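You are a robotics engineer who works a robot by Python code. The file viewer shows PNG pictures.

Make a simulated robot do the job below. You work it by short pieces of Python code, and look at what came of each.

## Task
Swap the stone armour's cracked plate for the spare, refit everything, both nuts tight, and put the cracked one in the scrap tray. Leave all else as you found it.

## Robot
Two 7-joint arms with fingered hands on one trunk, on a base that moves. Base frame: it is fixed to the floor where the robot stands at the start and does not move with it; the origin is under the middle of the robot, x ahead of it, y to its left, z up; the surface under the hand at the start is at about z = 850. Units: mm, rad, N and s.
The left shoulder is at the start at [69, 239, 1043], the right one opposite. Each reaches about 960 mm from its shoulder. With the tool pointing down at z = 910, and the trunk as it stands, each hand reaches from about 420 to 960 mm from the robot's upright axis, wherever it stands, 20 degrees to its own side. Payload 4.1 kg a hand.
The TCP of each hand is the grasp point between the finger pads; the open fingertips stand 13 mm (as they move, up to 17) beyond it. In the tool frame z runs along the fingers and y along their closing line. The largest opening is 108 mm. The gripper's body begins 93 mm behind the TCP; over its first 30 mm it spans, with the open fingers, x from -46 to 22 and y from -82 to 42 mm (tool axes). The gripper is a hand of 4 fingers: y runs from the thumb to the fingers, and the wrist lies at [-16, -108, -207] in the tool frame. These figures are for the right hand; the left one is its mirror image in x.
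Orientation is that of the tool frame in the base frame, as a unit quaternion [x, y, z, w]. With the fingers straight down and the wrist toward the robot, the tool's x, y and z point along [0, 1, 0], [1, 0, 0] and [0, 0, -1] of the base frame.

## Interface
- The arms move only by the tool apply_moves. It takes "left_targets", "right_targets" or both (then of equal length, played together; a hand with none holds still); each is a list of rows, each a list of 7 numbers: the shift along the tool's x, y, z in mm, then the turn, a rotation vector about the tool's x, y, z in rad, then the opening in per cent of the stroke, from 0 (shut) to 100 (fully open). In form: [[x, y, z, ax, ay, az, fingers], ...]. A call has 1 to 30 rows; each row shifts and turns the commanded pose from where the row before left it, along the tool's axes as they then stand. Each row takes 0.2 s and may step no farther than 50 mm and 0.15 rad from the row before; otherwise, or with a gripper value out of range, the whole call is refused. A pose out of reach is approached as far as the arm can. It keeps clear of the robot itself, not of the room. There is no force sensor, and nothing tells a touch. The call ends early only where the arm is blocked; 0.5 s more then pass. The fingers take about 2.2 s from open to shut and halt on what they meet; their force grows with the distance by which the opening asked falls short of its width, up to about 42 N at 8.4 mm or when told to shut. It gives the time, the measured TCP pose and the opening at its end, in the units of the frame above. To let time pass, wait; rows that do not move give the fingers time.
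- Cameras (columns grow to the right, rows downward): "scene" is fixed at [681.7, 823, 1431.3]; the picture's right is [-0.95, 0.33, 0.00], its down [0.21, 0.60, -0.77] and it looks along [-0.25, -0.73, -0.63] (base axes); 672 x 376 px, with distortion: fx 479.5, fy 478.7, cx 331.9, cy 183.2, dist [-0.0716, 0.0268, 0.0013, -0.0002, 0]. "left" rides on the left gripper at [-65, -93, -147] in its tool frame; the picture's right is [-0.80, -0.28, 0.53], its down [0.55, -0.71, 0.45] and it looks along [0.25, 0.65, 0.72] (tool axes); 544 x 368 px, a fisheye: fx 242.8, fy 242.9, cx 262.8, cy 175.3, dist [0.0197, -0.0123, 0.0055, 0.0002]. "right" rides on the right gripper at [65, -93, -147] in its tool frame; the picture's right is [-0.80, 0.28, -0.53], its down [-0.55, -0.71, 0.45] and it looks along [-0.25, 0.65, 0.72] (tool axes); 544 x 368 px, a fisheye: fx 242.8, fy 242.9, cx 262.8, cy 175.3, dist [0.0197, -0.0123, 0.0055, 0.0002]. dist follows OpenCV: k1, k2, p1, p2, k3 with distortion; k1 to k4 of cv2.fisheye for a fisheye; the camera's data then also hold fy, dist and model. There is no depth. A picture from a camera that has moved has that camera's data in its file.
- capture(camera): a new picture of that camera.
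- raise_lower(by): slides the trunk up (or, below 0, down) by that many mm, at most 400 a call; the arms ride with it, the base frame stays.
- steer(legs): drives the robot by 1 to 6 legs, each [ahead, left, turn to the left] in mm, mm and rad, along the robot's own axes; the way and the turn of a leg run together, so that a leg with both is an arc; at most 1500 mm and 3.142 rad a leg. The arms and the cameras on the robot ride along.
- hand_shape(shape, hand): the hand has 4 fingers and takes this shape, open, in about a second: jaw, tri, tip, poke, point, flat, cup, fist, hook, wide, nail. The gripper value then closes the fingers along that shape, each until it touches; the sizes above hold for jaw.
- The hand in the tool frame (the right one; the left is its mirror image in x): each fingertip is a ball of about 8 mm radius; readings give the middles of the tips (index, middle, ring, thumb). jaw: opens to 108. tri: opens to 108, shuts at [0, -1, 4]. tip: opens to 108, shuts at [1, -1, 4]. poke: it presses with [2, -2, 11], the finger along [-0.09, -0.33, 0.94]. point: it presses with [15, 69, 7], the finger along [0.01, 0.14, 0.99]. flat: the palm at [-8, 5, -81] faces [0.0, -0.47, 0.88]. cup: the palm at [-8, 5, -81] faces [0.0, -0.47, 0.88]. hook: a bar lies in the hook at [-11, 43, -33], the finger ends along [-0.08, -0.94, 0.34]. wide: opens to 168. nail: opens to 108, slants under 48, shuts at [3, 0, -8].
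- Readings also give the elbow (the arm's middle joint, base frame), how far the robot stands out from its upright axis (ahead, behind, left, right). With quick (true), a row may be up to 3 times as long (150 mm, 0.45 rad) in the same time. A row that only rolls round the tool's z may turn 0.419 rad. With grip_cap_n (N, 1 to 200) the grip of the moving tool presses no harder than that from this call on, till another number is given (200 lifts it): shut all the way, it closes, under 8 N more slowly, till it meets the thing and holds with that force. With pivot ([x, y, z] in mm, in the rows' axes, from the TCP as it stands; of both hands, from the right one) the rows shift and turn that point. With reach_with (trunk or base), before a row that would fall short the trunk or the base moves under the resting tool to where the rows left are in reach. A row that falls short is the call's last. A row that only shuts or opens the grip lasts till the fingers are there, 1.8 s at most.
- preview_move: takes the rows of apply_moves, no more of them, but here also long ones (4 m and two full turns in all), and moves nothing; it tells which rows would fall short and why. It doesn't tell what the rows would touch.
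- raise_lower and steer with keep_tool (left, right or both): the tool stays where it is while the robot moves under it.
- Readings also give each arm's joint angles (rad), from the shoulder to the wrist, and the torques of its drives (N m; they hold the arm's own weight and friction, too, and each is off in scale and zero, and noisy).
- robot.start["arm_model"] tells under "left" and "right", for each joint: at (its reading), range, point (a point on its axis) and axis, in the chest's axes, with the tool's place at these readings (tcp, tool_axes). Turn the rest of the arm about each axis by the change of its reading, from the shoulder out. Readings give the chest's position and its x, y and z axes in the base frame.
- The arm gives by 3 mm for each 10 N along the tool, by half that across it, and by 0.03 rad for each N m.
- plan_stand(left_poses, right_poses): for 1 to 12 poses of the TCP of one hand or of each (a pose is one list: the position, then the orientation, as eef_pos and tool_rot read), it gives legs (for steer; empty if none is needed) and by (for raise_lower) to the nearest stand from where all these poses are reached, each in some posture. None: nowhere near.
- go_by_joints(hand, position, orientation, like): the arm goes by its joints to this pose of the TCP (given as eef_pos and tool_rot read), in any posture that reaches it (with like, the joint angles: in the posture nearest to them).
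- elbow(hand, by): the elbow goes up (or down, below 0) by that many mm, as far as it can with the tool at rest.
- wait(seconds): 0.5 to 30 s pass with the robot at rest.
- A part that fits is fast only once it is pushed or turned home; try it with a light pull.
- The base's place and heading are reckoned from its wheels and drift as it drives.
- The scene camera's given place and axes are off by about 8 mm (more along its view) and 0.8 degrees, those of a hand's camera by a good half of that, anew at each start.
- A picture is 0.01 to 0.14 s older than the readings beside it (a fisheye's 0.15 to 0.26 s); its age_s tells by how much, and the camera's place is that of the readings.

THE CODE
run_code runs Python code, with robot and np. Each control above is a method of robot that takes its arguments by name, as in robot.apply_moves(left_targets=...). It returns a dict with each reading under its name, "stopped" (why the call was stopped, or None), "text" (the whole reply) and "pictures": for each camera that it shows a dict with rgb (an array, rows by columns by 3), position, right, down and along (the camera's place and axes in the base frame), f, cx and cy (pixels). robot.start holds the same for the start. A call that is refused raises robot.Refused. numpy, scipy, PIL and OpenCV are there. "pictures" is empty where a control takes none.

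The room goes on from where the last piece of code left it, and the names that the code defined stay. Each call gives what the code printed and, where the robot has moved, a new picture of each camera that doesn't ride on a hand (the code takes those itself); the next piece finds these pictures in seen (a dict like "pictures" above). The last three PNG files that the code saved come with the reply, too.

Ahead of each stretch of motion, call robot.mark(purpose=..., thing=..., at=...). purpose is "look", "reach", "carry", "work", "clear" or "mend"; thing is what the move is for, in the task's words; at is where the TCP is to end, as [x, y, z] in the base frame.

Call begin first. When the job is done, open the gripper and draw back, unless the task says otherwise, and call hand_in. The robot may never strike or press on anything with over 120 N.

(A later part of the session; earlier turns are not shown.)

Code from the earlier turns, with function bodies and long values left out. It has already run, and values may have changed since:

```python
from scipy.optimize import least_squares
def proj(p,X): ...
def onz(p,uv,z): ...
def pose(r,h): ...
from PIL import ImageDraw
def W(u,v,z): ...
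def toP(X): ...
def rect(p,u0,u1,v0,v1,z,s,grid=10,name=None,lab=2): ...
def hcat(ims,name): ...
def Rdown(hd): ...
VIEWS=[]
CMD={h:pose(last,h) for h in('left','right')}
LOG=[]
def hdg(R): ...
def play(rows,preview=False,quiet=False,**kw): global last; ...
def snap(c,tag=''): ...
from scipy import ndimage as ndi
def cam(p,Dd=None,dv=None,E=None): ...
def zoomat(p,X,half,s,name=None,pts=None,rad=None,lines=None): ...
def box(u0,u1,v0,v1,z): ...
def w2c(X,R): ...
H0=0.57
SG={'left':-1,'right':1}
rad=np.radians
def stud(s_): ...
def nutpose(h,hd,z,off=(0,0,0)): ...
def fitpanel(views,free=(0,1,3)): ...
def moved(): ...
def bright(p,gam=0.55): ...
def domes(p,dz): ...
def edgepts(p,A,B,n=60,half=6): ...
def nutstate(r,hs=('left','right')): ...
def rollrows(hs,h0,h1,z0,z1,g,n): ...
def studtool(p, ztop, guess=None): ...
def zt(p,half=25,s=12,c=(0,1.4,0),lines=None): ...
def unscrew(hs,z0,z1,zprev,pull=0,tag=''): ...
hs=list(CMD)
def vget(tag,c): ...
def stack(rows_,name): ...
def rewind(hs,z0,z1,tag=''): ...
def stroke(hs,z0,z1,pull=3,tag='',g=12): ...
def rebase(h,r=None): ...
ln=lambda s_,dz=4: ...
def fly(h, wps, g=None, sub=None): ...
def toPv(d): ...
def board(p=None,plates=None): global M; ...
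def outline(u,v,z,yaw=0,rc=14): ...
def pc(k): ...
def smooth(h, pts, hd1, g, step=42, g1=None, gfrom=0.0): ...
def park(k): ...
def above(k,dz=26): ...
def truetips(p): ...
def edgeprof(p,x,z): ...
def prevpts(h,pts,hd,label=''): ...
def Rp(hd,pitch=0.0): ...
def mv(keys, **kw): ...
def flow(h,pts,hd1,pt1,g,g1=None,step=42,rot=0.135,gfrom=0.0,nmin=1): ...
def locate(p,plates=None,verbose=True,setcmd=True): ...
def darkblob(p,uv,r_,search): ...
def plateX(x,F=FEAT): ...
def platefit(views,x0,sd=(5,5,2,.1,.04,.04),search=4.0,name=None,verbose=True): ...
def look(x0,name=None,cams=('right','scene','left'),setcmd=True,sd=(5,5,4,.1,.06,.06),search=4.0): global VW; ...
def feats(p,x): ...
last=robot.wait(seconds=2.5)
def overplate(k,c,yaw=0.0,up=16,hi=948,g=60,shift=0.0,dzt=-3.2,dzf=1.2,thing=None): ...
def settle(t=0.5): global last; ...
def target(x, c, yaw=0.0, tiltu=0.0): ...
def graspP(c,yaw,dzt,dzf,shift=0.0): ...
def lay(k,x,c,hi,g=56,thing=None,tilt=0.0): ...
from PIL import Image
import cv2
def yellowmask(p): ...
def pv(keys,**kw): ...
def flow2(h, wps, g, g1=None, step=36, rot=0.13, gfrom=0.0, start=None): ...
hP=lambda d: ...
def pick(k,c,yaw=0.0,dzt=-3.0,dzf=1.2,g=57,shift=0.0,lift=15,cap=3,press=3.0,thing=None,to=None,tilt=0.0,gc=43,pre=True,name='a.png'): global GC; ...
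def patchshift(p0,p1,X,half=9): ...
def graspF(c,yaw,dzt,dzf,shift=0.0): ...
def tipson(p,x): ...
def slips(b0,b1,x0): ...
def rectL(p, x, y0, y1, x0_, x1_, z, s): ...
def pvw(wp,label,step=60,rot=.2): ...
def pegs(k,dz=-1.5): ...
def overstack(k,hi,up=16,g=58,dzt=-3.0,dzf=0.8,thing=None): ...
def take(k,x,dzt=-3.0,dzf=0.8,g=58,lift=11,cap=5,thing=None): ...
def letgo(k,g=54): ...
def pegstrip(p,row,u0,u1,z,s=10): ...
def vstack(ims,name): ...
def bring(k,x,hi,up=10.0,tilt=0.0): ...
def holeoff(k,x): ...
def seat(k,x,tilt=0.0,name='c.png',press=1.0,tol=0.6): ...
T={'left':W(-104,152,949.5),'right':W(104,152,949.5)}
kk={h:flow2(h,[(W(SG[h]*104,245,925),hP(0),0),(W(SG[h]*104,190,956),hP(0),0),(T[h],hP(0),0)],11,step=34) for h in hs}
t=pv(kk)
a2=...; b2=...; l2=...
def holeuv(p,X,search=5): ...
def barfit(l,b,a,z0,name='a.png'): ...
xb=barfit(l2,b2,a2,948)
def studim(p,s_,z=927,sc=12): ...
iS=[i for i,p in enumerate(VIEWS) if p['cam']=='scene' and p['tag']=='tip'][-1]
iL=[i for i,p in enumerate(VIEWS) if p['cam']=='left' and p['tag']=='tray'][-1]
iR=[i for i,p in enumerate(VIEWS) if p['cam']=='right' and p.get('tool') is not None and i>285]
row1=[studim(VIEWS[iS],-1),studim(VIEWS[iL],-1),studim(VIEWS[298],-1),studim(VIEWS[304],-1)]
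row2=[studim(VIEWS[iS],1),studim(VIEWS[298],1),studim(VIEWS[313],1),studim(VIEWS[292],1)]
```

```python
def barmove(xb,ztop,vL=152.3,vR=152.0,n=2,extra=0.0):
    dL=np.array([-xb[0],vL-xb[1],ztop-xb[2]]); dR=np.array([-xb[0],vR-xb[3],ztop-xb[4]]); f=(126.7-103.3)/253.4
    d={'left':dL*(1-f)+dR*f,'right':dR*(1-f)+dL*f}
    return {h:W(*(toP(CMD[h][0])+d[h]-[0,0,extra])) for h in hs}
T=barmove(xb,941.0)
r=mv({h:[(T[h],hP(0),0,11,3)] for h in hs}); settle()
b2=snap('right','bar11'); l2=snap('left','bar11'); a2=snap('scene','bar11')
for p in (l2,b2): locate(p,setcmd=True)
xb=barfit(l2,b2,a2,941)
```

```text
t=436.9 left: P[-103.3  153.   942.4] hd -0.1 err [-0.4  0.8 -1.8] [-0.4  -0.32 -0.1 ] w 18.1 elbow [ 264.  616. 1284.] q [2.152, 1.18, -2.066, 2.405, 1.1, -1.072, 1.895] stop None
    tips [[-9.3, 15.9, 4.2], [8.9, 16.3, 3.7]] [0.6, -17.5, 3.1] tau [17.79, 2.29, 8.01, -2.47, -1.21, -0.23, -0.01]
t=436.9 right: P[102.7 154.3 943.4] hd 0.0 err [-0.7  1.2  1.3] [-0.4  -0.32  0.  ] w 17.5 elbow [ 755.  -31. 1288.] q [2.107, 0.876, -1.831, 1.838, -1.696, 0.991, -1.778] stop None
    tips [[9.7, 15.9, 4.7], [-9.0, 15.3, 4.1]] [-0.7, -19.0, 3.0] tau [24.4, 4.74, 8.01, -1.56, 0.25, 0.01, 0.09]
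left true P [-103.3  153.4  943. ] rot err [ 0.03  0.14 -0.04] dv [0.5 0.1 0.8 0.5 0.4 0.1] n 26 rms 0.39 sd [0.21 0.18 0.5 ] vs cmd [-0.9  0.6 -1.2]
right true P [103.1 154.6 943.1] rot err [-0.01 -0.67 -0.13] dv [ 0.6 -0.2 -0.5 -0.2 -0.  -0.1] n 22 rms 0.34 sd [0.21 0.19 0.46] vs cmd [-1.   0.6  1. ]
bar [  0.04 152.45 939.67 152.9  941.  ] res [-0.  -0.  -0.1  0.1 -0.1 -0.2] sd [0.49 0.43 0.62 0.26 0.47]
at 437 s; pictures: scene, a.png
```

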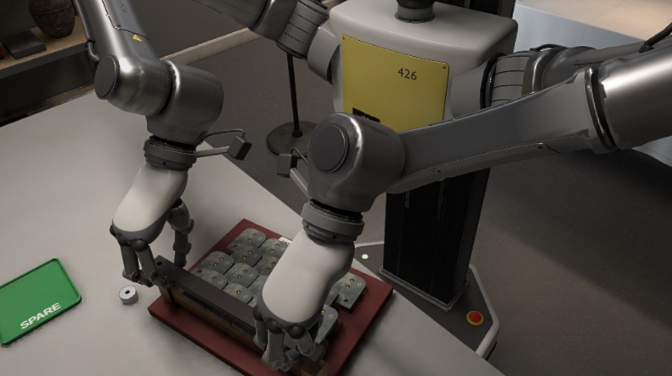

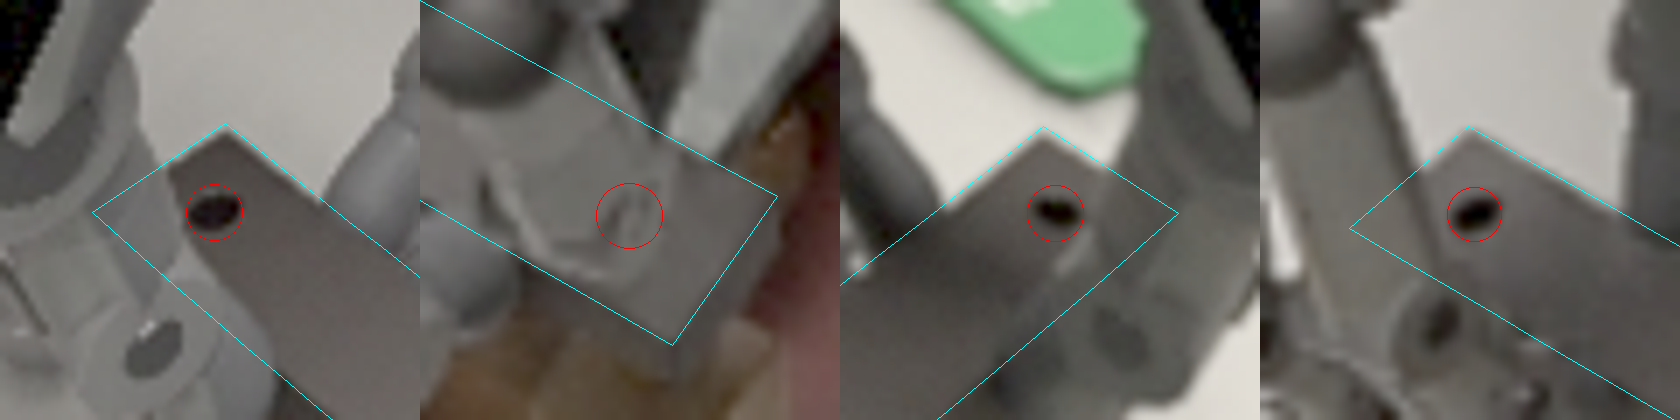

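```python
T=barmove(xb,933.5)
r=mv({h:[(T[h],hP(0),0,11,3)] for h in hs},quiet=True); settle()
b2=snap('right','bar12'); l2=snap('left','bar12'); a2=snap('scene','bar12')
for p in (l2,b2): locate(p,setcmd=False)
xb2=barfit(l2,b2,a2,934)
if max(xb2[2],xb2[4])<936:
    T2={h:T[h]-[0,0,933.5-915.5+1.2] for h in hs}
    r=mv({h:[(T2[h]+[0,0,5],hP(0),0,11,2),(T2[h],hP(0),0,11,2)] for h in hs}); settle()
    b3=snap('right','bar13'); l3=snap('left','bar13'); a3=snap('scene','bar13')
    for p in (l3,b3): locate(p,setcmd=True)
    ol=box(-140,140,141,163,915.5)
    hcat([zoomat(bright(p,.5),W(s_*120,152,918),hf,sc,lines=[ol]) for p,s_,hf,sc in ((b3,-1,36,6),(a3,-1,27,8),(l3,1,36,6),(a3,1,27,8))],'b.png')
    board(a3)
```

```text
left true P [-103.4  153.7  936.6] rot err [ 0.12 -0.35 -0.02] dv [ 1.4 -0.9  0.6  0.5  0.4 -0. ] n 26 rms 0.40 sd [0.18 0.15 0.47] vs cmd [-0.   0.6 -0.1]
right true P [102.9 154.2 935.9] rot err [0.04 0.06 0.32] dv [-0.5  0.3  0.6 -0.2 -0.  -0.1] n 22 rms 0.36 sd [0.19 0.16 0.45] vs cmd [-0.1  0.4  0.2]
bar [ -0.29 153.16 932.92 152.19 934.2 ] res [-0.  -0.   0.  -0.  -0.   0.1] sd [0.49 0.43 0.62 0.26 0.48]
t=440.5 left: P[-103.6  153.5  918.5] hd 0.0 err [0.1 0.4 1. ] [-0.55 -0.63  0.  ] w 18.6 elbow [ 275.  625. 1270.] q [2.084, 1.169, -2.075, 2.412, 1.004, -1.072, 1.951] stop None
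    tips [[-9.3, 15.9, 4.2], [8.9, 16.3, 3.7]] [0.3, -18.3, 2.8] tau [17.71, 1.82, 8.5, -2.49, -1.39, 0.2, 0.14]
t=440.5 right: P[103.6 153.7 916.6] hd 0.4 err [ 0.3 -0.5  0.1] [0.26 0.01 0.41] w 18.6 elbow [ 759.  -22. 1278.] q [2.077, 0.859, -1.855, 1.861, -1.761, 0.951, -1.716] stop None
    tips [[10.4, 14.3, 4.8], [-9.0, 15.2, 4.3]] [-1.3, -18.0, 3.6] tau [23.7, 3.44, 8.4, -0.8, 0.55, -0.39, 0.07]
left true P [-103.2  154.   917.7] rot err [ 0.17 -0.35 -0.02] dv [ 0.6 -0.  -0.4  0.5  0.3 -0. ] n 26 rms 0.44 sd [0.13 0.09 0.42] vs cmd [0.1 0.9 0.2]
right true P [102.7 153.6 916.5] rot err [0.02 0.02 0.3 ] dv [-0.6  0.6 -0.1 -0.2 -0.  -0.1] n 22 rms 0.39 sd [0.11 0.11 0.39] vs cmd [-0.3 -0.1 -0. ]
board shift [-0.32  0.05] 0.03 18
at 441 s; pictures: scene, a.png, b.png
```

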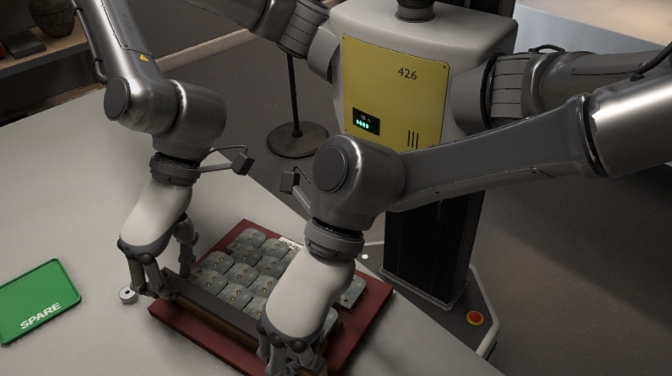

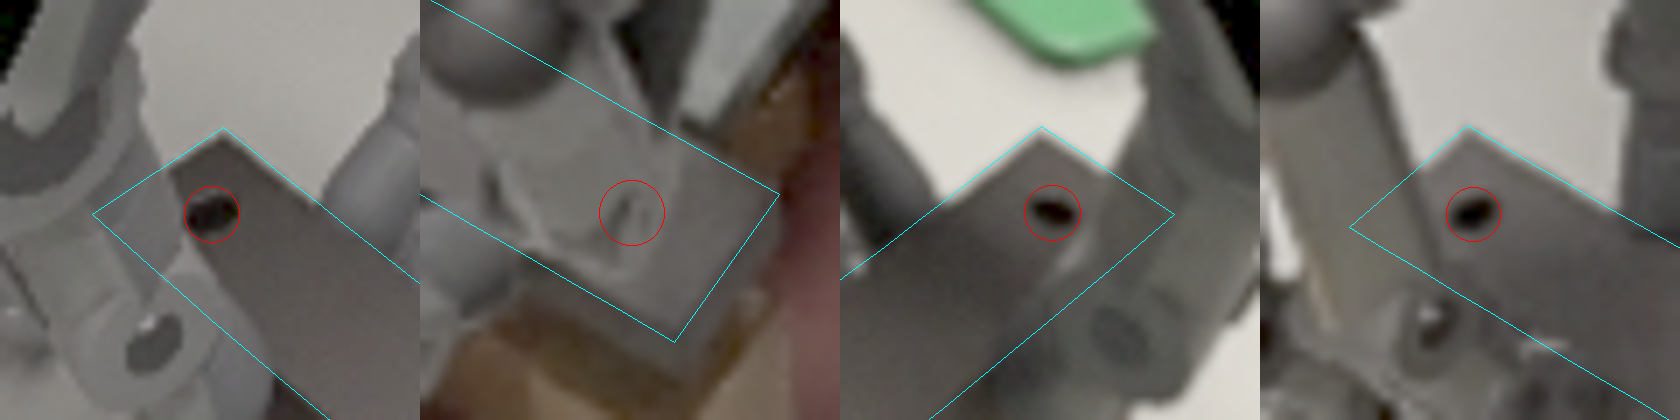

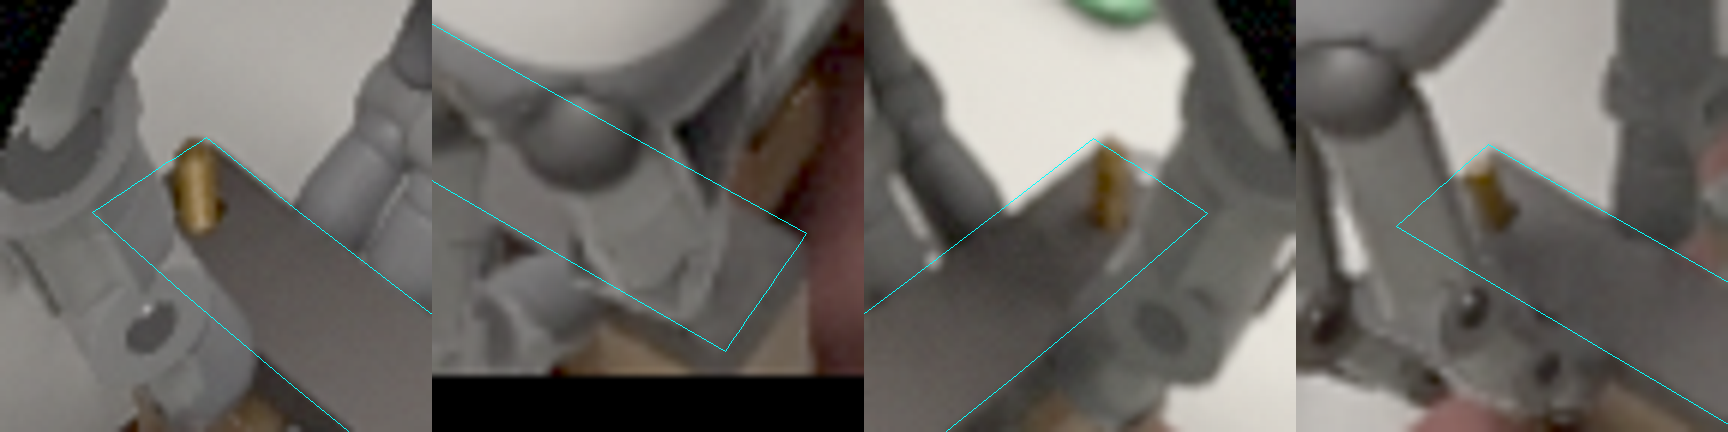

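```python
for r_ in LOG:
    if r_['time']<177:
        s=''
        for h in hs:
            t,R=pose(r_,h); s+=' %s P%s hd %.0f w %.1f t7 %.2f |'%(h[0],toP(t).round(1).tolist(),(np.degrees(hdg(R)-H0)+250)%360-250,r_[h+'_width'],r_[h+'_joint torques'][6])
        print(r_['time'],s)
```

```text
4.6  l P[135.4, -98.0, 1032.4] hd -32 w 45.6 t7 0.02 | r P[350.7, -238.6, 1030.6] hd -33 w 44.0 t7 0.03 |
16.2  l P[-106.4, 169.4, 1006.9] hd -100 w 45.6 t7 0.03 | r P[147.2, 165.9, 999.3] hd -100 w 44.1 t7 0.05 |
19.4  l P[-107.4, 167.5, 954.9] hd -205 w 45.6 t7 0.09 | r P[147.5, 166.5, 956.4] hd -205 w 44.1 t7 0.02 |
21.2  l P[-105.6, 168.9, 927.5] hd -203 w 33.4 t7 0.05 | r P[147.7, 169.3, 930.2] hd -203 w 32.7 t7 0.05 |
22.9  l P[-103.3, 169.2, 926.8] hd -203 w 14.5 t7 0.13 | r P[149.4, 171.8, 929.6] hd -203 w 9.6 t7 0.11 |
27.2  l P[-111.5, 170.7, 931.2] hd -135 w 0.0 t7 0.18 | r P[145.2, 169.1, 930.3] hd -135 w 0.2 t7 0.03 |
34.9  l P[-108.7, 141.0, 955.8] hd -135 w 38.6 t7 0.12 | r P[142.9, 128.2, 955.8] hd -135 w 15.8 t7 0.08 |
44.1  l P[-109.0, 140.7, 956.0] hd -135 w 38.6 t7 0.10 | r P[142.9, 128.1, 955.8] hd -135 w 26.3 t7 0.08 |
51.1  l P[-108.8, 141.7, 931.2] hd -135 w 31.6 t7 0.10 | r P[147.6, 127.9, 929.2] hd -135 w 34.8 t7 0.12 |
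51.8  l P[-107.3, 139.5, 927.5] hd -135 w 31.4 t7 0.02 | r P[143.6, 130.0, 929.4] hd -135 w 34.5 t7 -0.01 |
53.5  l P[-107.3, 139.6, 927.5] hd -135 w 18.4 t7 0.01 | r P[143.7, 130.0, 928.9] hd -135 w 22.2 t7 0.15 |
55.6  l P[-107.8, 168.1, 928.9] hd -135 w 12.1 t7 0.01 | r P[144.6, 167.2, 929.6] hd -135 w 17.0 t7 0.27 |
57.3  l P[-106.8, 169.2, 928.8] hd -135 w 33.3 t7 0.02 | r P[145.9, 168.2, 929.0] hd -135 w 31.9 t7 0.05 |
58.5  l P[-107.4, 163.6, 926.5] hd -135 w 34.3 t7 -0.03 | r P[144.3, 161.7, 922.8] hd -135 w 31.4 t7 0.04 |
59.2  l P[-109.6, 163.9, 929.3] hd -135 w 33.2 t7 0.13 | r P[146.5, 163.2, 928.8] hd -135 w 31.4 t7 0.09 |
61.4  l P[-109.0, 164.0, 929.6] hd -135 w 19.6 t7 0.06 | r P[147.0, 163.0, 929.2] hd -135 w 17.5 t7 0.10 |
63.5  l P[-110.1, 163.1, 930.7] hd -75 w 19.4 t7 -0.01 | r P[144.9, 162.2, 928.1] hd -75 w 17.1 t7 0.06 |
66.8  l P[-106.4, 161.9, 930.6] hd 37 w 19.4 t7 0.17 | r P[146.1, 162.1, 929.3] hd 37 w 17.5 t7 0.09 |
69.1  l P[-107.1, 161.0, 929.5] hd 37 w 31.1 t7 0.08 | r P[147.5, 162.4, 932.4] hd 37 w 32.8 t7 0.05 |
72.6  l P[-106.7, 164.8, 929.6] hd -203 w 31.0 t7 0.08 | r P[145.8, 163.8, 931.6] hd -203 w 32.8 t7 0.08 |
73.3  l P[-106.0, 164.5, 930.9] hd -203 w 16.9 t7 0.11 | r P[146.8, 161.9, 927.9] hd -203 w 16.6 t7 0.08 |
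74.0  l P[-106.2, 164.6, 930.7] hd -203 w 17.5 t7 0.08 | r P[147.4, 162.6, 929.1] hd -203 w 19.6 t7 0.12 |
78.8  l P[-107.2, 162.1, 931.4] hd 37 w 17.9 t7 0.23 | r P[148.1, 159.2, 930.6] hd 37 w 19.0 t7 0.35 |
80.3  l P[-107.1, 160.2, 932.0] hd 37 w 31.3 t7 0.02 | r P[147.5, 159.6, 931.0] hd 37 w 31.4 t7 0.05 |
84.0  l P[-107.2, 163.1, 930.0] hd -203 w 31.3 t7 0.07 | r P[146.9, 161.7, 929.7] hd -203 w 31.4 t7 -0.01 |
85.3  l P[-107.1, 163.2, 929.5] hd -203 w 19.9 t7 0.11 | r P[146.8, 161.7, 929.4] hd -203 w 19.2 t7 0.06 |
90.4  l P[-106.5, 162.1, 933.0] hd 37 w 18.0 t7 0.14 | r P[147.5, 161.3, 932.4] hd 37 w 18.3 t7 0.22 |
91.9  l P[-106.0, 160.8, 935.4] hd 37 w 32.8 t7 0.04 | r P[144.9, 160.7, 934.4] hd 37 w 32.7 t7 0.04 |
95.4  l P[-105.8, 163.5, 930.8] hd -203 w 32.4 t7 0.11 | r P[146.8, 163.8, 932.3] hd -203 w 32.7 t7 0.02 |
96.1  l P[-107.1, 162.4, 931.1] hd -203 w 20.1 t7 0.07 | r P[146.6, 161.6, 930.0] hd -203 w 19.9 t7 0.07 |
96.8  l P[-107.0, 162.5, 930.9] hd -203 w 19.0 t7 0.04 | r P[146.8, 161.7, 929.8] hd -203 w 18.5 t7 0.13 |
101.4  l P[-108.4, 162.0, 932.9] hd 37 w 18.2 t7 0.07 | r P[146.7, 159.3, 932.2] hd 37 w 18.5 t7 -0.08 |
103.0  l P[-107.9, 161.9, 934.6] hd 37 w 34.1 t7 0.05 | r P[146.8, 158.9, 933.2] hd 37 w 31.2 t7 0.09 |
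106.7  l P[-108.9, 164.7, 930.4] hd -203 w 34.0 t7 0.09 | r P[146.9, 160.6, 929.0] hd -203 w 31.2 t7 0.03 |
108.2  l P[-109.0, 164.5, 930.1] hd -203 w 21.2 t7 0.05 | r P[146.6, 161.0, 928.3] hd -203 w 17.6 t7 0.01 |
108.8  l P[-108.9, 164.5, 930.2] hd -203 w 20.7 t7 0.05 | r P[146.5, 161.0, 928.2] hd -203 w 17.2 t7 0.06 |
113.5  l P[-105.6, 161.5, 930.4] hd 37 w 19.5 t7 0.03 | r P[146.4, 159.3, 931.1] hd 37 w 16.0 t7 -0.01 |
115.6  l P[-107.8, 161.4, 932.5] hd 37 w 32.6 t7 0.09 | r P[146.9, 159.2, 934.5] hd 37 w 33.3 t7 -0.01 |
119.2  l P[-108.4, 164.7, 930.7] hd -203 w 32.3 t7 0.11 | r P[147.1, 162.6, 929.3] hd -203 w 33.3 t7 0.07 |
120.5  l P[-108.4, 164.8, 930.2] hd -203 w 22.1 t7 0.12 | r P[146.7, 162.5, 928.9] hd -203 w 20.7 t7 0.10 |
125.2  l P[-107.9, 162.3, 932.3] hd 37 w 17.6 t7 0.00 | r P[147.7, 160.0, 931.5] hd 36 w 19.8 t7 0.18 |
127.4  l P[-108.7, 161.8, 933.8] hd 37 w 33.4 t7 0.05 | r P[146.3, 160.4, 932.7] hd 36 w 33.3 t7 0.04 |
130.9  l P[-108.3, 165.1, 928.7] hd -203 w 33.4 t7 0.11 | r P[146.3, 161.0, 928.6] hd -203 w 33.4 t7 0.02 |
132.2  l P[-108.2, 165.0, 928.8] hd -203 w 19.8 t7 0.07 | r P[146.5, 160.7, 928.4] hd -203 w 20.6 t7 0.15 |
137.5  l P[-109.0, 161.9, 933.1] hd 37 w 19.2 t7 0.05 | r P[145.5, 159.4, 932.8] hd 37 w 20.8 t7 0.05 |
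139.2  l P[-109.1, 161.8, 933.2] hd 37 w 30.8 t7 0.03 | r P[145.4, 159.4, 932.9] hd 37 w 32.3 t7 0.05 |
142.8  l P[-108.4, 164.7, 930.3] hd -203 w 31.2 t7 0.08 | r P[146.7, 161.5, 929.1] hd -203 w 32.3 t7 0.02 |
145.1  l P[-107.9, 164.7, 930.5] hd -203 w 20.3 t7 0.02 | r P[146.3, 160.3, 929.3] hd -203 w 20.1 t7 0.01 |
149.8  l P[-106.3, 162.0, 934.4] hd 37 w 19.2 t7 0.03 | r P[145.2, 160.1, 934.1] hd 37 w 19.6 t7 0.03 |
151.3  l P[-106.3, 162.0, 934.3] hd 37 w 32.2 t7 0.07 | r P[145.4, 160.2, 933.9] hd 37 w 30.9 t7 0.06 |
154.6  l P[-108.6, 164.1, 930.0] hd -203 w 32.6 t7 0.12 | r P[145.8, 162.4, 928.0] hd -203 w 30.9 t7 0.06 |
155.8  l P[-108.6, 163.6, 930.5] hd -203 w 18.3 t7 0.06 | r P[145.7, 162.3, 929.1] hd -203 w 19.6 t7 0.13 |
161.2  l P[-109.4, 163.3, 931.5] hd 37 w 13.1 t7 0.08 | r P[146.8, 162.3, 932.5] hd 37 w 14.8 t7 0.15 |
162.2  l P[-107.7, 162.4, 932.7] hd 37 w 42.7 t7 0.08 | r P[145.2, 160.6, 932.6] hd 37 w 42.9 t7 0.08 |
165.8  l P[-127.0, 151.4, 935.1] hd -41 w 33.6 t7 0.14 | r P[123.6, 149.4, 934.3] hd -41 w 34.7 t7 0.08 |
166.4  l P[-126.8, 149.9, 932.9] hd -41 w 33.6 t7 0.07 | r P[125.6, 151.6, 932.4] hd -40 w 34.7 t7 0.09 |
167.8  l P[-127.0, 151.7, 932.1] hd -40 w 19.1 t7 0.06 | r P[125.9, 151.8, 932.4] hd -40 w 20.1 t7 0.16 |
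170.5  l P[-124.9, 151.0, 938.2] hd 9 w 18.4 t7 0.09 | r P[128.3, 150.1, 937.3] hd 10 w 19.0 t7 0.28 |
173.3  l P[-215.3, 163.4, 868.5] hd 6 w 19.0 t7 -0.03 | r P[199.3, 177.8, 869.6] hd 6 w 17.6 t7 0.08 |
174.4  l P[-215.1, 163.3, 863.7] hd 6 w 20.0 t7 0.06 | r P[198.8, 178.0, 863.7] hd 6 w 17.7 t7 -0.06 |
176.1  l P[-215.5, 164.2, 863.2] hd 6 w 36.0 t7 0.09 | r P[198.0, 177.9, 862.1] hd 6 w 38.6 t7 0.02 |
at 441 s; pictures: none, as the robot has not moved
```

```python
def nutim(p,u,v,z,sc=8,hf=22):
    im=rect(cam(bright(p,.8)),u-hf,u+hf,v-hf,v+hf,z,sc,grid=10,lab=1); d=ImageDraw.Draw(im); m=hf*sc-.5
    for r_ in (12.5,3): d.ellipse([m-r_*sc,m-r_*sc,m+r_*sc,m+r_*sc],outline=(255,0,0))
    d.text((2,hf*2*sc-12),p['cam']+p['tag'],fill=(255,0,0)); return im
iLs=[i for i,p in enumerate(VIEWS) if p['cam']=='left' and p['tag']=='look'][-1]
l8=[p for p in VIEWS if p['cam']=='left' and p['tag']=='bar8'][0]; b8=[p for p in VIEWS if p['cam']=='right' and p['tag']=='bar8'][0]
hcat([nutim(p,-215,164,861.5) for p in (VIEWS[iLs],VIEWS[iL],l8,b3)],'a.png')
hcat([nutim(p,199,178,861.5) for p in (VIEWS[iS],VIEWS[298],VIEWS[355],b8)],'b.png')
```

```text
at 441 s; pictures: a.png, b.png
```

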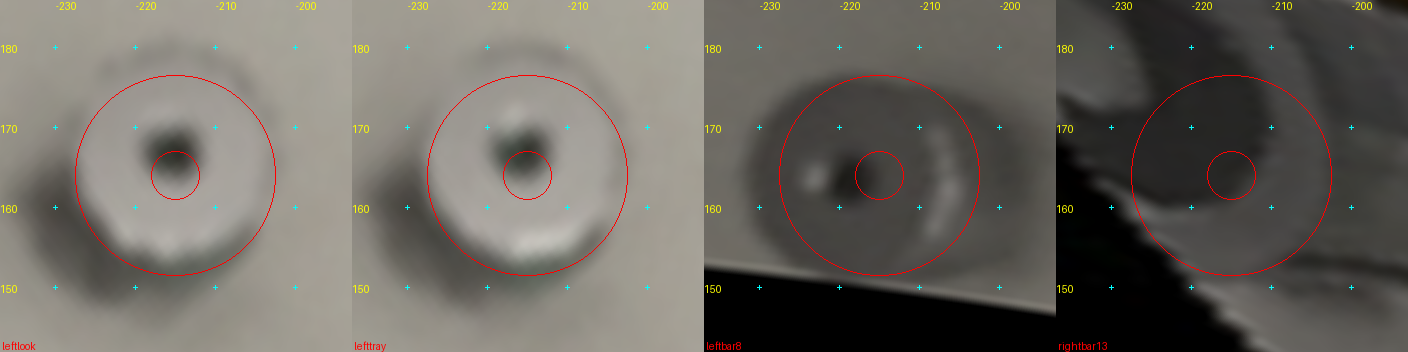

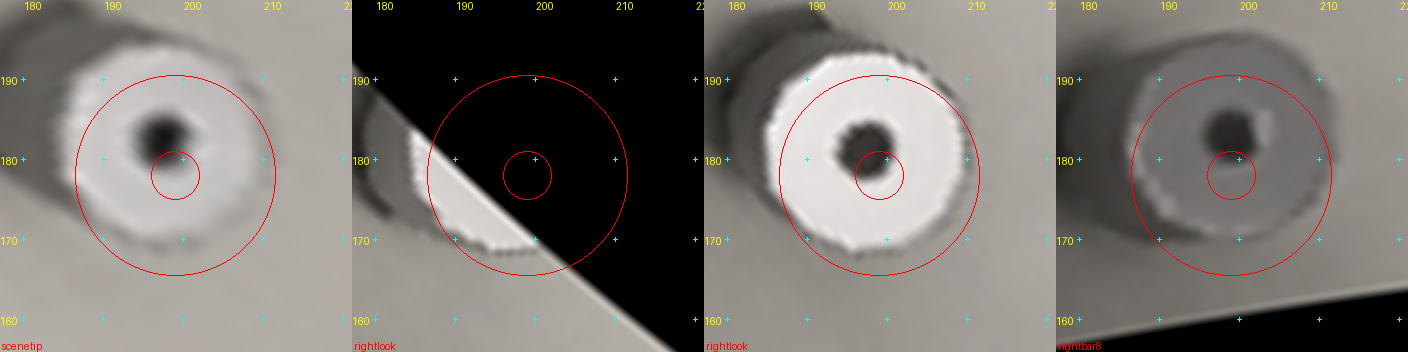

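```python
NUT={'left':np.array([-215.5,166.5]),'right':np.array([197.6,181.8])}
hN=H0+rad(37)
def nutat(h,uv,z,hd): 
    R=Rdown(hd); p=W(uv[0],uv[1],z)-R[:,1]*1.4; return p
robot.mark(purpose='clear',thing='clamp bar',at=W(104,152,950).tolist())
r=play({h:[[0,0,0,0,0,0,32]] for h in hs},quiet=True)
kk={}
for h in hs:
    t0=CMD[h][0]; X=nutat(h,NUT[h],884,hN)
    kk[h]=flow2(h,[(np.r_[t0[:2],956],hP(0),0),(np.r_[X[:2],950],hN,0),(X,hN,0)],32,36,step=40,gfrom=.3)
n=max(len(v) for v in kk.values()); print({h:len(v) for h,v in kk.items()})
t=pv(kk); print(t)
if 'every row' in t:
    robot.mark(purpose='reach',thing='nuts',at=nutat('right',NUT['right'],863,hN).tolist())
    r=mv(kk); settle()
    b=snap('right','nut1'); l=snap('left','nut1'); a=snap('scene','nut1')
    for p in (l,b): locate(p,setcmd=False)
    hcat([nutim(l,*NUT['left'],861.5),nutim(b,*NUT['right'],861.5)],'a.png')
    hcat([Image.fromarray(p['rgb']).resize((816,552),Image.LANCZOS) for p in (l,b)],'b.png')
```

```text
{'left': 8, 'right': 8}
every row is in reach
t=444.9 left: P[-213.2  161.9  881.5] hd 30.5 err [-1.6 -3.4 -2.5] [-0.4  -0.28  0.06] w 39.7 elbow [ 244.  639. 1255.] q [2.058, 1.253, -2.194, 2.41, 1.056, -1.276, 2.271] stop None
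    tips [[-9.6, 27.1, 4.1], [9.9, 26.8, 3.9]] [1.9, -27.9, 3.0] tau [17.24, 1.31, 7.39, -1.66, -1.17, -0.34, -0.02]
t=444.9 right: P[198.5 180.4 885.1] hd 30.3 err [-0.  -0.3  1.1] [ 0.11 -0.02 -0.17] w 38.4 elbow [ 801. -133. 1196.] q [1.787, 1.136, -1.789, 1.742, -1.447, 0.63, -2.817] stop None
    tips [[10.4, 26.7, 3.8], [-8.9, 26.6, 4.2]] [-1.6, -27.4, 3.2] tau [24.27, 3.0, 9.59, -0.34, 1.11, -0.64, 0.08]
too few rivets 2
right true P [197.3 181.2 884.7] rot err [ 0.1   0.06 -0.06] dv [-0.2  1.2 -0.2  0.1 -0.   0.1] n 22 rms 0.26 sd [0.13 0.25 0.48] vs cmd [-1.   0.6  0.7]
at 445 s; pictures: scene, a.png, b.png
```

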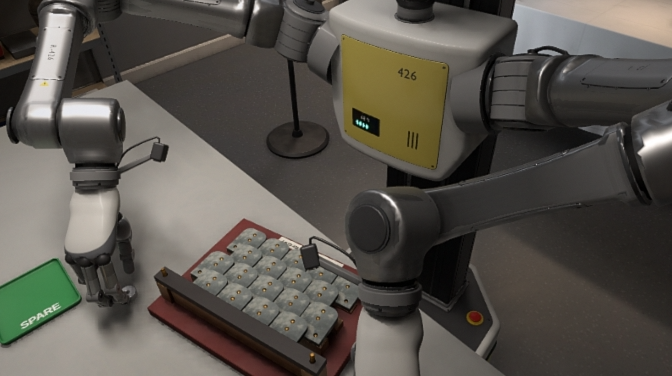

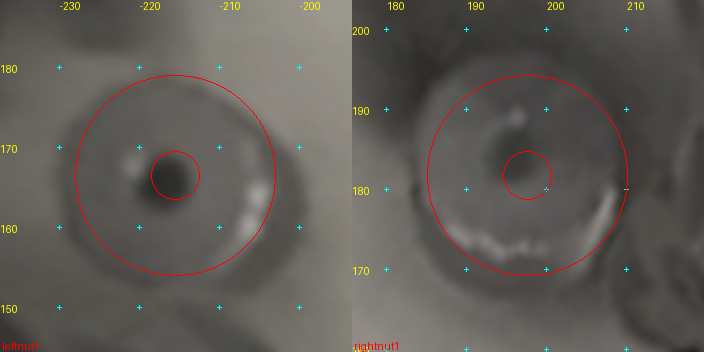

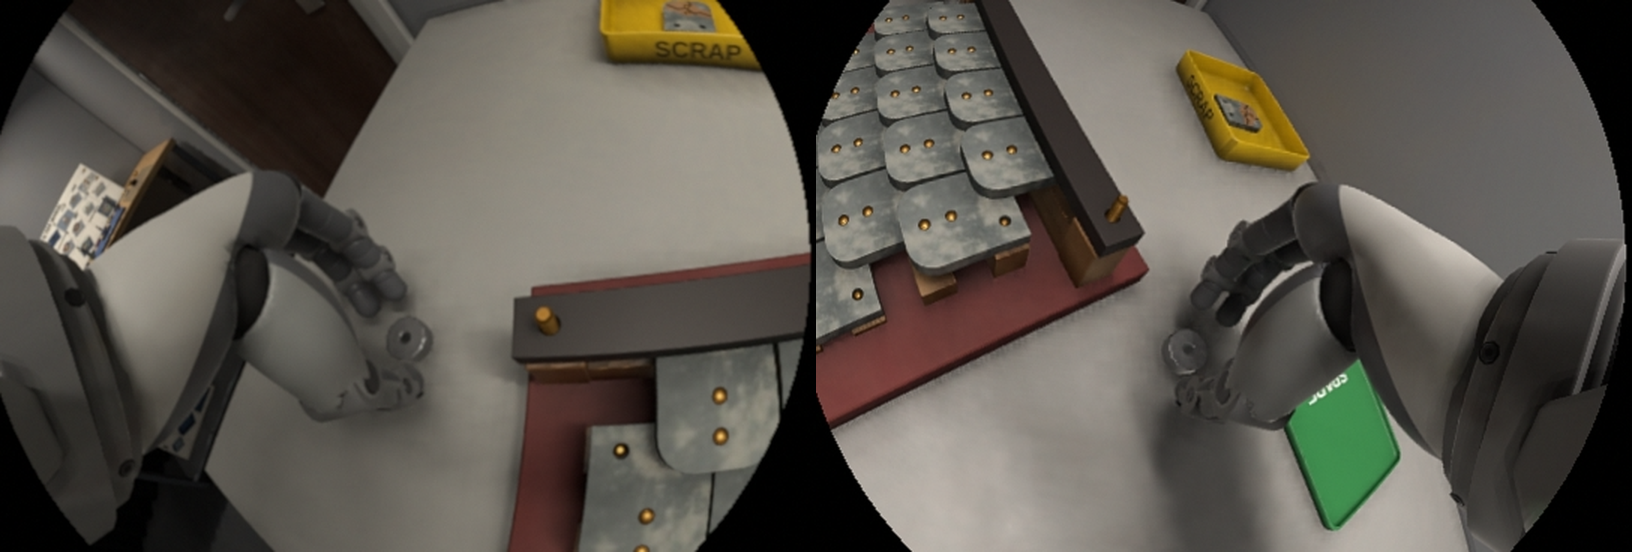

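```python
CMD['left']=pose(last,'left'); CMD['right']=b['tool']
NUT={'left':np.array([-216.7,165.7]),'right':np.array([196.8,183.0])}
X={h:nutat(h,NUT[h],862.0,hN) for h in hs}
r=mv({h:[(X[h]+[0,0,7],hN,0,34,2),(X[h],hN,0,34,2)] for h in hs})
r=play({h:[[0,0,0,0,0,0,12]] for h in hs},grip_cap_n=7)
robot.mark(purpose='carry',thing='nuts',at=nutpose('right',hN,936).tolist())
r=mv({h:[(X[h]+[0,0,5],hN,0,12,1),(X[h]+[0,0,16],hN,0,12,1)] for h in hs}); settle()
b=snap('right','nut2'); l=snap('left','nut2'); a=snap('scene','nut2')
def toolim(p,z,sc=10,hf=22,ctr=(0,1.4)):
    # view rectified on the plane at tool z, in tool axes (y up)
    h=p['cam']; t,R=p.get('tool') or pose(p['rd'],h); xs_=hf-(np.arange(2*hf*sc)+.5)/sc; XX,YY=np.meshgrid(xs_,xs_)
    P_=t+np.c_[XX.ravel(),YY.ravel(),np.full(XX.size,z)]@R.T; uv=proj(cam(p),P_).astype(np.float32)
    im=Image.fromarray(cv2.remap(bright(p,.6)['rgb'],uv[:,0].reshape(XX.shape),uv[:,1].reshape(XX.shape),cv2.INTER_CUBIC)); d=ImageDraw.Draw(im)
    mx,my=(hf-ctr[0])*sc-.5,(hf-ctr[1])*sc-.5
    for r_ in (12.5,3.3): d.ellipse([mx-r_*sc,my-r_*sc,mx+r_*sc,my+r_*sc],outline=(255,0,0))
    return im
hcat([toolim(l,1.5),toolim(b,1.5)],'a.png')
hcat([zoomat(bright(p,.6),pose(last,p['cam'])[0],50,6) for p in (l,b)],'b.png')
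```

```text
t=446.5 left: P[-215.9  165.8  862.7] hd 30.5 err [1.1 0.7 0.7] [ 0.23 -0.04  0.06] w 37.8 elbow [ 253.  641. 1245.] q [2.009, 1.234, -2.203, 2.396, 1.004, -1.274, 2.293] stop None
    tips [[-9.4, 26.0, 3.8], [9.0, 25.8, 4.2]] [2.4, -25.6, 3.1] tau [18.1, 1.71, 7.5, -1.33, -1.05, -0.39, -0.02]
t=446.5 right: P[196.8 181.7 863.4] hd 30.3 err [-0.5  0.5  1.4] [ 0.11 -0.02 -0.17] w 37.1 elbow [ 805. -132. 1186.] q [1.756, 1.122, -1.799, 1.742, -1.492, 0.597, -2.787] stop None
    tips [[10.1, 24.9, 4.8], [-9.5, 26.1, 4.1]] [-1.6, -27.4, 3.2] tau [22.29, 3.22, 8.23, 0.2, 0.67, -0.28, 0.0]
t=447.8 left: P[-216.1  165.8  862.3] hd 30.5 err [1.  0.9 0.3] [0.13 0.09 0.06] w 24.7 elbow [ 253.  641. 1245.] q [2.009, 1.234, -2.203, 2.396, 1.004, -1.274, 2.293] stop None
    tips [[-9.1, 18.4, 2.7], [9.2, 17.7, 2.4]] [0.6, -17.6, 1.7] tau [18.1, 1.58, 7.67, -1.09, -1.22, -0.46, 0.09]
t=447.8 right: P[198.4 182.  863.8] hd 30.4 err [ 0.8 -0.5  1.8] [ 0.36  0.05 -0.05] w 20.2 elbow [ 805. -130. 1187.] q [1.754, 1.122, -1.799, 1.742, -1.494, 0.595, -2.786] stop None
    tips [[9.0, 16.6, 3.8], [-9.5, 16.8, 4.3]] [0.2, -16.7, 1.7] tau [22.82, 3.73, 7.77, 1.01, 0.75, 0.09, 0.03]
t=448.7 left: P[-217.8  166.9  878.2] hd 30.5 err [0.8 2.9 0.2] [ 0.23 -0.04  0.06] w 24.3 elbow [ 246.  639. 1251.] q [2.04, 1.251, -2.187, 2.396, 1.045, -1.281, 2.258] stop None
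    tips [[-9.1, 18.4, 2.7], [9.2, 17.7, 2.4]] [0.1, -17.2, 2.0] tau [17.55, 1.02, 7.69, -1.53, -1.19, -0.39, 0.05]
t=448.7 right: P[197.9 179.6 877.9] hd 30.4 err [-1.4 -1.6 -0.1] [ 0.09 -0.13 -0.05] w 17.8 elbow [ 804. -137. 1191.] q [1.772, 1.134, -1.784, 1.744, -1.468, 0.625, -2.803] stop None
    tips [[10.4, 15.5, 5.6], [-9.5, 16.8, 4.3]] [-0.8, -19.1, 2.9] tau [25.01, 3.54, 9.88, -0.45, 1.12, -0.68, 0.04]
at 449 s; pictures: scene, a.png, b.png
```

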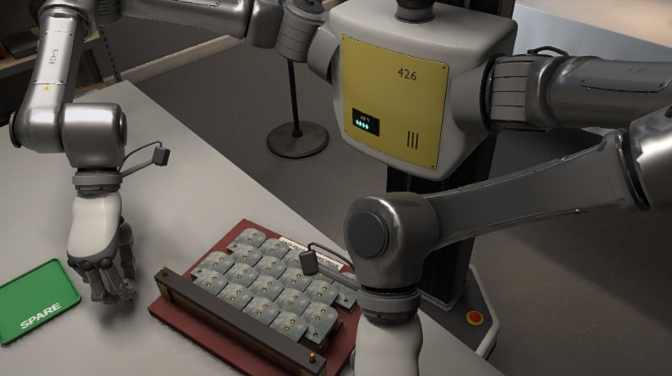

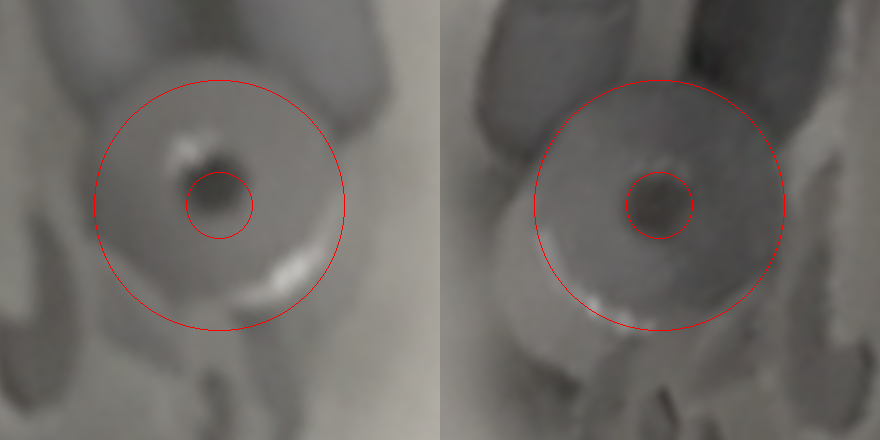

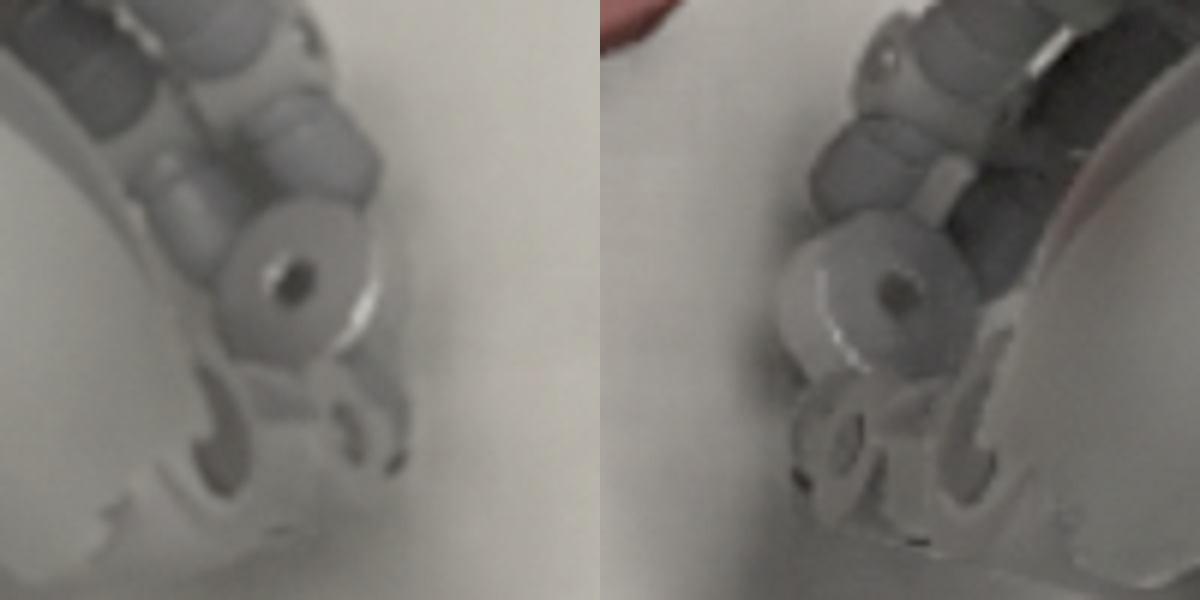

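```python
NOFF={'left':np.array([0.3,3.2]),'right':np.array([0.0,1.4])}
def nutT(h,hd,z):
    R=Rdown(hd); p=stud(SG[h])-R[:,:2]@NOFF[h]; p[2]=z; return p
kk={}
for h in hs:
    t0=CMD[h][0]; X=nutT(h,hN,946)
    kk[h]=flow2(h,[(np.r_[t0[:2],958],hN,0),(X+[0,0,12],hN,0),(X,hN,0)],12,step=36)
print({h:len(v) for h,v in kk.items()}); t=pv(kk); print(t)
if 'every row' in t:
    r=mv(kk); settle()
    b=snap('right','nut3'); l=snap('left','nut3'); a=snap('scene','nut3')
    for p in (l,b): locate(p,setcmd=True)
    ims=[]
    for s_,ps in ((-1,(l,b,a)),(1,(b,l,a))):
        ims.append([nutim(p,s_*126.7,152,944.5,sc=9) for p in ps])
    hcat(ims[0],'a.png'); hcat(ims[1],'b.png')
    hcat([Image.fromarray(p['rgb']).resize((816,552),Image.LANCZOS) for p in (l,b)],'c.png')
```

```text
{'left': 7, 'right': 6}
every row is in reach
t=451.3 left: P[-126.1  150.9  946.8] hd 30.5 err [0.4 1.9 0.8] [0.25 0.07 0.06] w 19.2 elbow [ 299.  594. 1302.] q [2.194, 1.066, -2.037, 2.363, 1.353, -1.358, 2.309] stop None
    tips [[-10.0, 16.9, 4.6], [10.4, 17.4, 4.3]] [0.4, -17.9, 2.3] tau [18.7, 2.84, 7.58, -3.1, -1.33, -0.37, 0.02]
t=451.3 right: P[131.2 149.1 946.8] hd 30.4 err [ 1.1 -4.   0.8] [-0.02 -0.11 -0.05] w 18.3 elbow [ 782. -108. 1246.] q [1.953, 1.072, -1.77, 1.826, -1.461, 0.726, -2.601] stop None
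    tips [[10.4, 15.5, 5.6], [-10.1, 16.4, 4.0]] [-0.8, -19.1, 2.9] tau [23.9, 3.48, 9.54, -1.42, 1.0, -0.6, 0.03]
left true P [-125.7  152.5  945.8] rot err [-0.08  0.89  0.17] dv [ 1.2  0.7 -1.   0.4  0.7  0.1] n 16 rms 0.42 sd [0.32 0.27 0.68] vs cmd [-0.9  3.1 -0.2]
right true P [130.7 150.3 944.9] rot err [-0.19  0.22 -0.12] dv [ 0.3  1.4 -1.6  0.   0.3 -0.1] n 34 rms 0.26 sd [0.12 0.17 0.35] vs cmd [ 3.3 -0.5 -1.1]
at 452 s; pictures: scene, a.png, b.png, c.png
```

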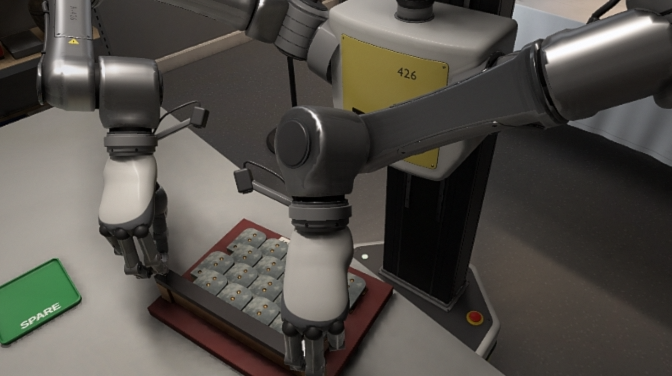

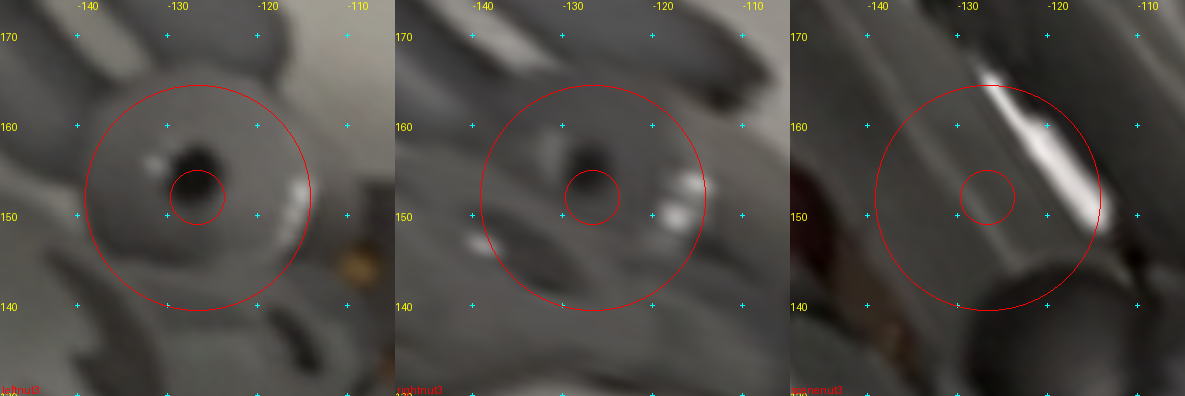

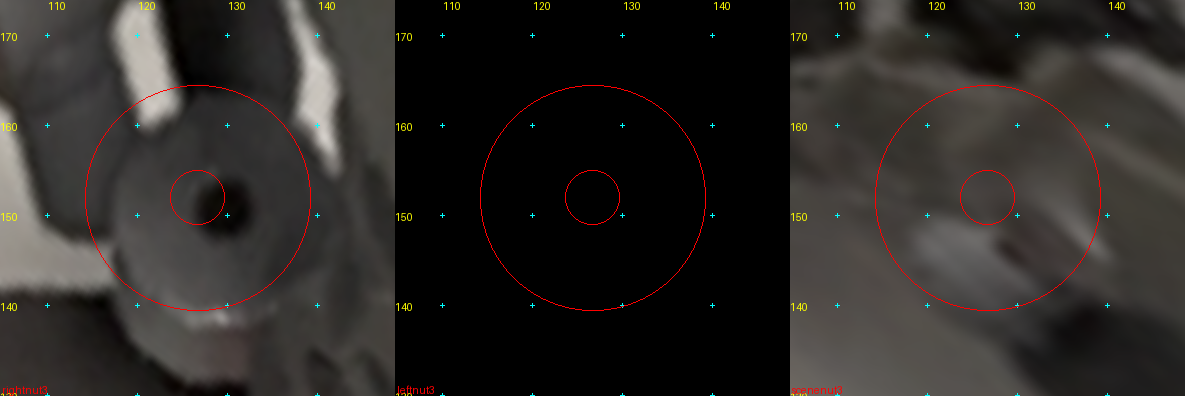

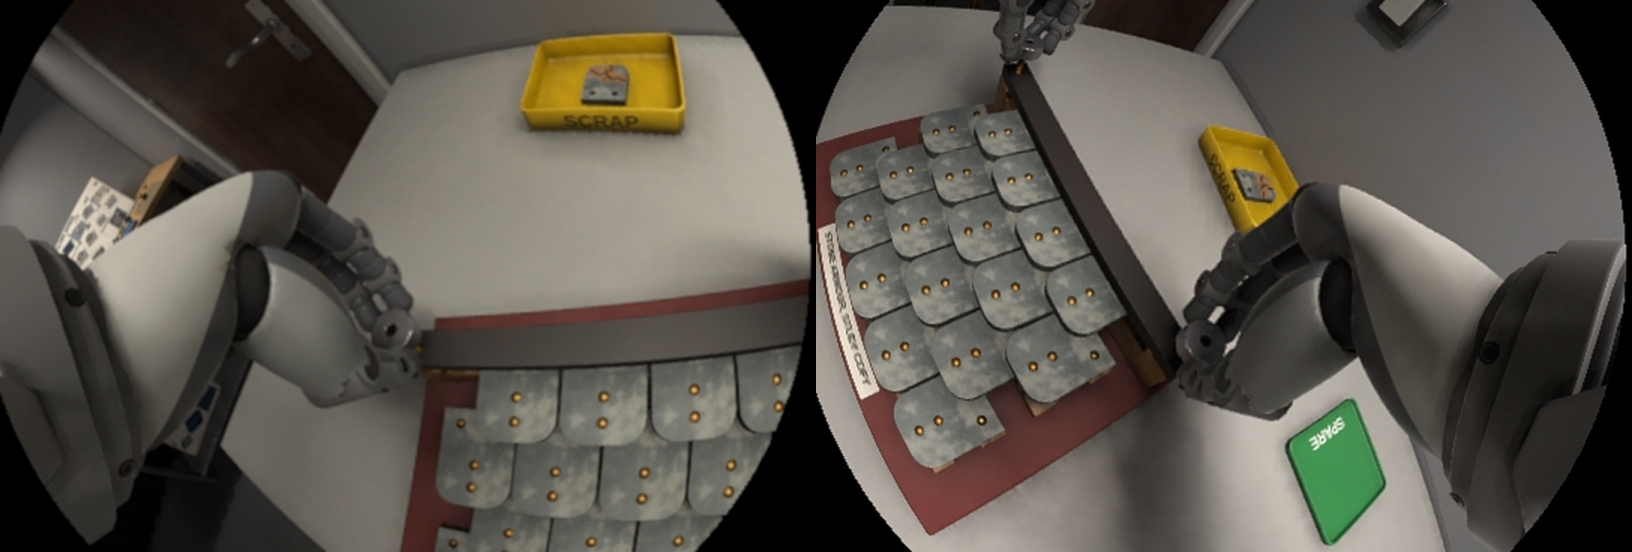

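```python
def nuthole(p,h,zt_off):
    t,R=(p if p['cam']==h else None)['tool']; X0=t+R@np.r_[NOFF[h],zt_off]
    q=cam(p); uv=darkblob(p,proj(q,X0)[0],3.0*q['f']/np.linalg.norm(X0-q['position']),5)
    if uv is None: uv=holeuv(p,X0)
    return toP(onz(q,uv,X0[2])[0])
ZOF={'left':1.3,'right':1.5}; STUD={'left':np.array([-126.7,152.3]),'right':np.array([126.7,152.0])}
def nutsnap(tag,setcmd=True):
    global b,l,a
    b=snap('right',tag); l=snap('left',tag); a=snap('scene',tag); out={}
    for p in (l,b):
        locate(p,setcmd=setcmd); h=p['cam']
        if p.get('tool') is None: p['tool']=pose(last,h)
        out[h]=nuthole(p,h,ZOF[h]); print('   nut',h,out[h].round(2),'off',(out[h][:2]-STUD[h]).round(2),'w',last[h+'_width'])
    return out
N={'left':nuthole(l,'left',1.3),'right':nuthole(b,'right',1.5)}; print(N)
T={h:CMD[h][0]+W(*STUD[h],941.8)-W(*N[h]) for h in hs}
r=mv({h:[(T[h],hN,0,12,3)] for h in hs},quiet=True); settle()
N=nutsnap('nut4')
hcat([nutim(l,-126.7,152.3,N['left'][2],sc=9),nutim(b,-126.7,152.3,N['left'][2],sc=9),nutim(b,126.7,152,N['right'][2],sc=9)],'a.png')
```

```text
{'left': array([-127.16,  153.93,  944.5 ]), 'right': array([129.93, 151.58, 943.38])}
left true P [-124.5  150.6  944.2] rot err [-0.21 -0.15  0.18] dv [ 1.1  0.3 -0.5  0.5  0.8  0.1] n 16 rms 0.39 sd [0.32 0.27 0.69] vs cmd [ 0.8 -0.2  1.1]
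   nut left [-126.06  151.84  942.87] off [ 0.64 -0.46] w 20.0
right true P [125.1 150.6 943.7] rot err [-0.2   0.16 -0.1 ] dv [-0.3  1.4 -1.2  0.   0.4 -0. ] n 34 rms 0.26 sd [0.12 0.16 0.34] vs cmd [-2.4 -0.2  0.4]
   nut right [124.39 151.83 942.21] off [-2.31 -0.17] w 18.6
at 454 s; pictures: scene, a.png
```

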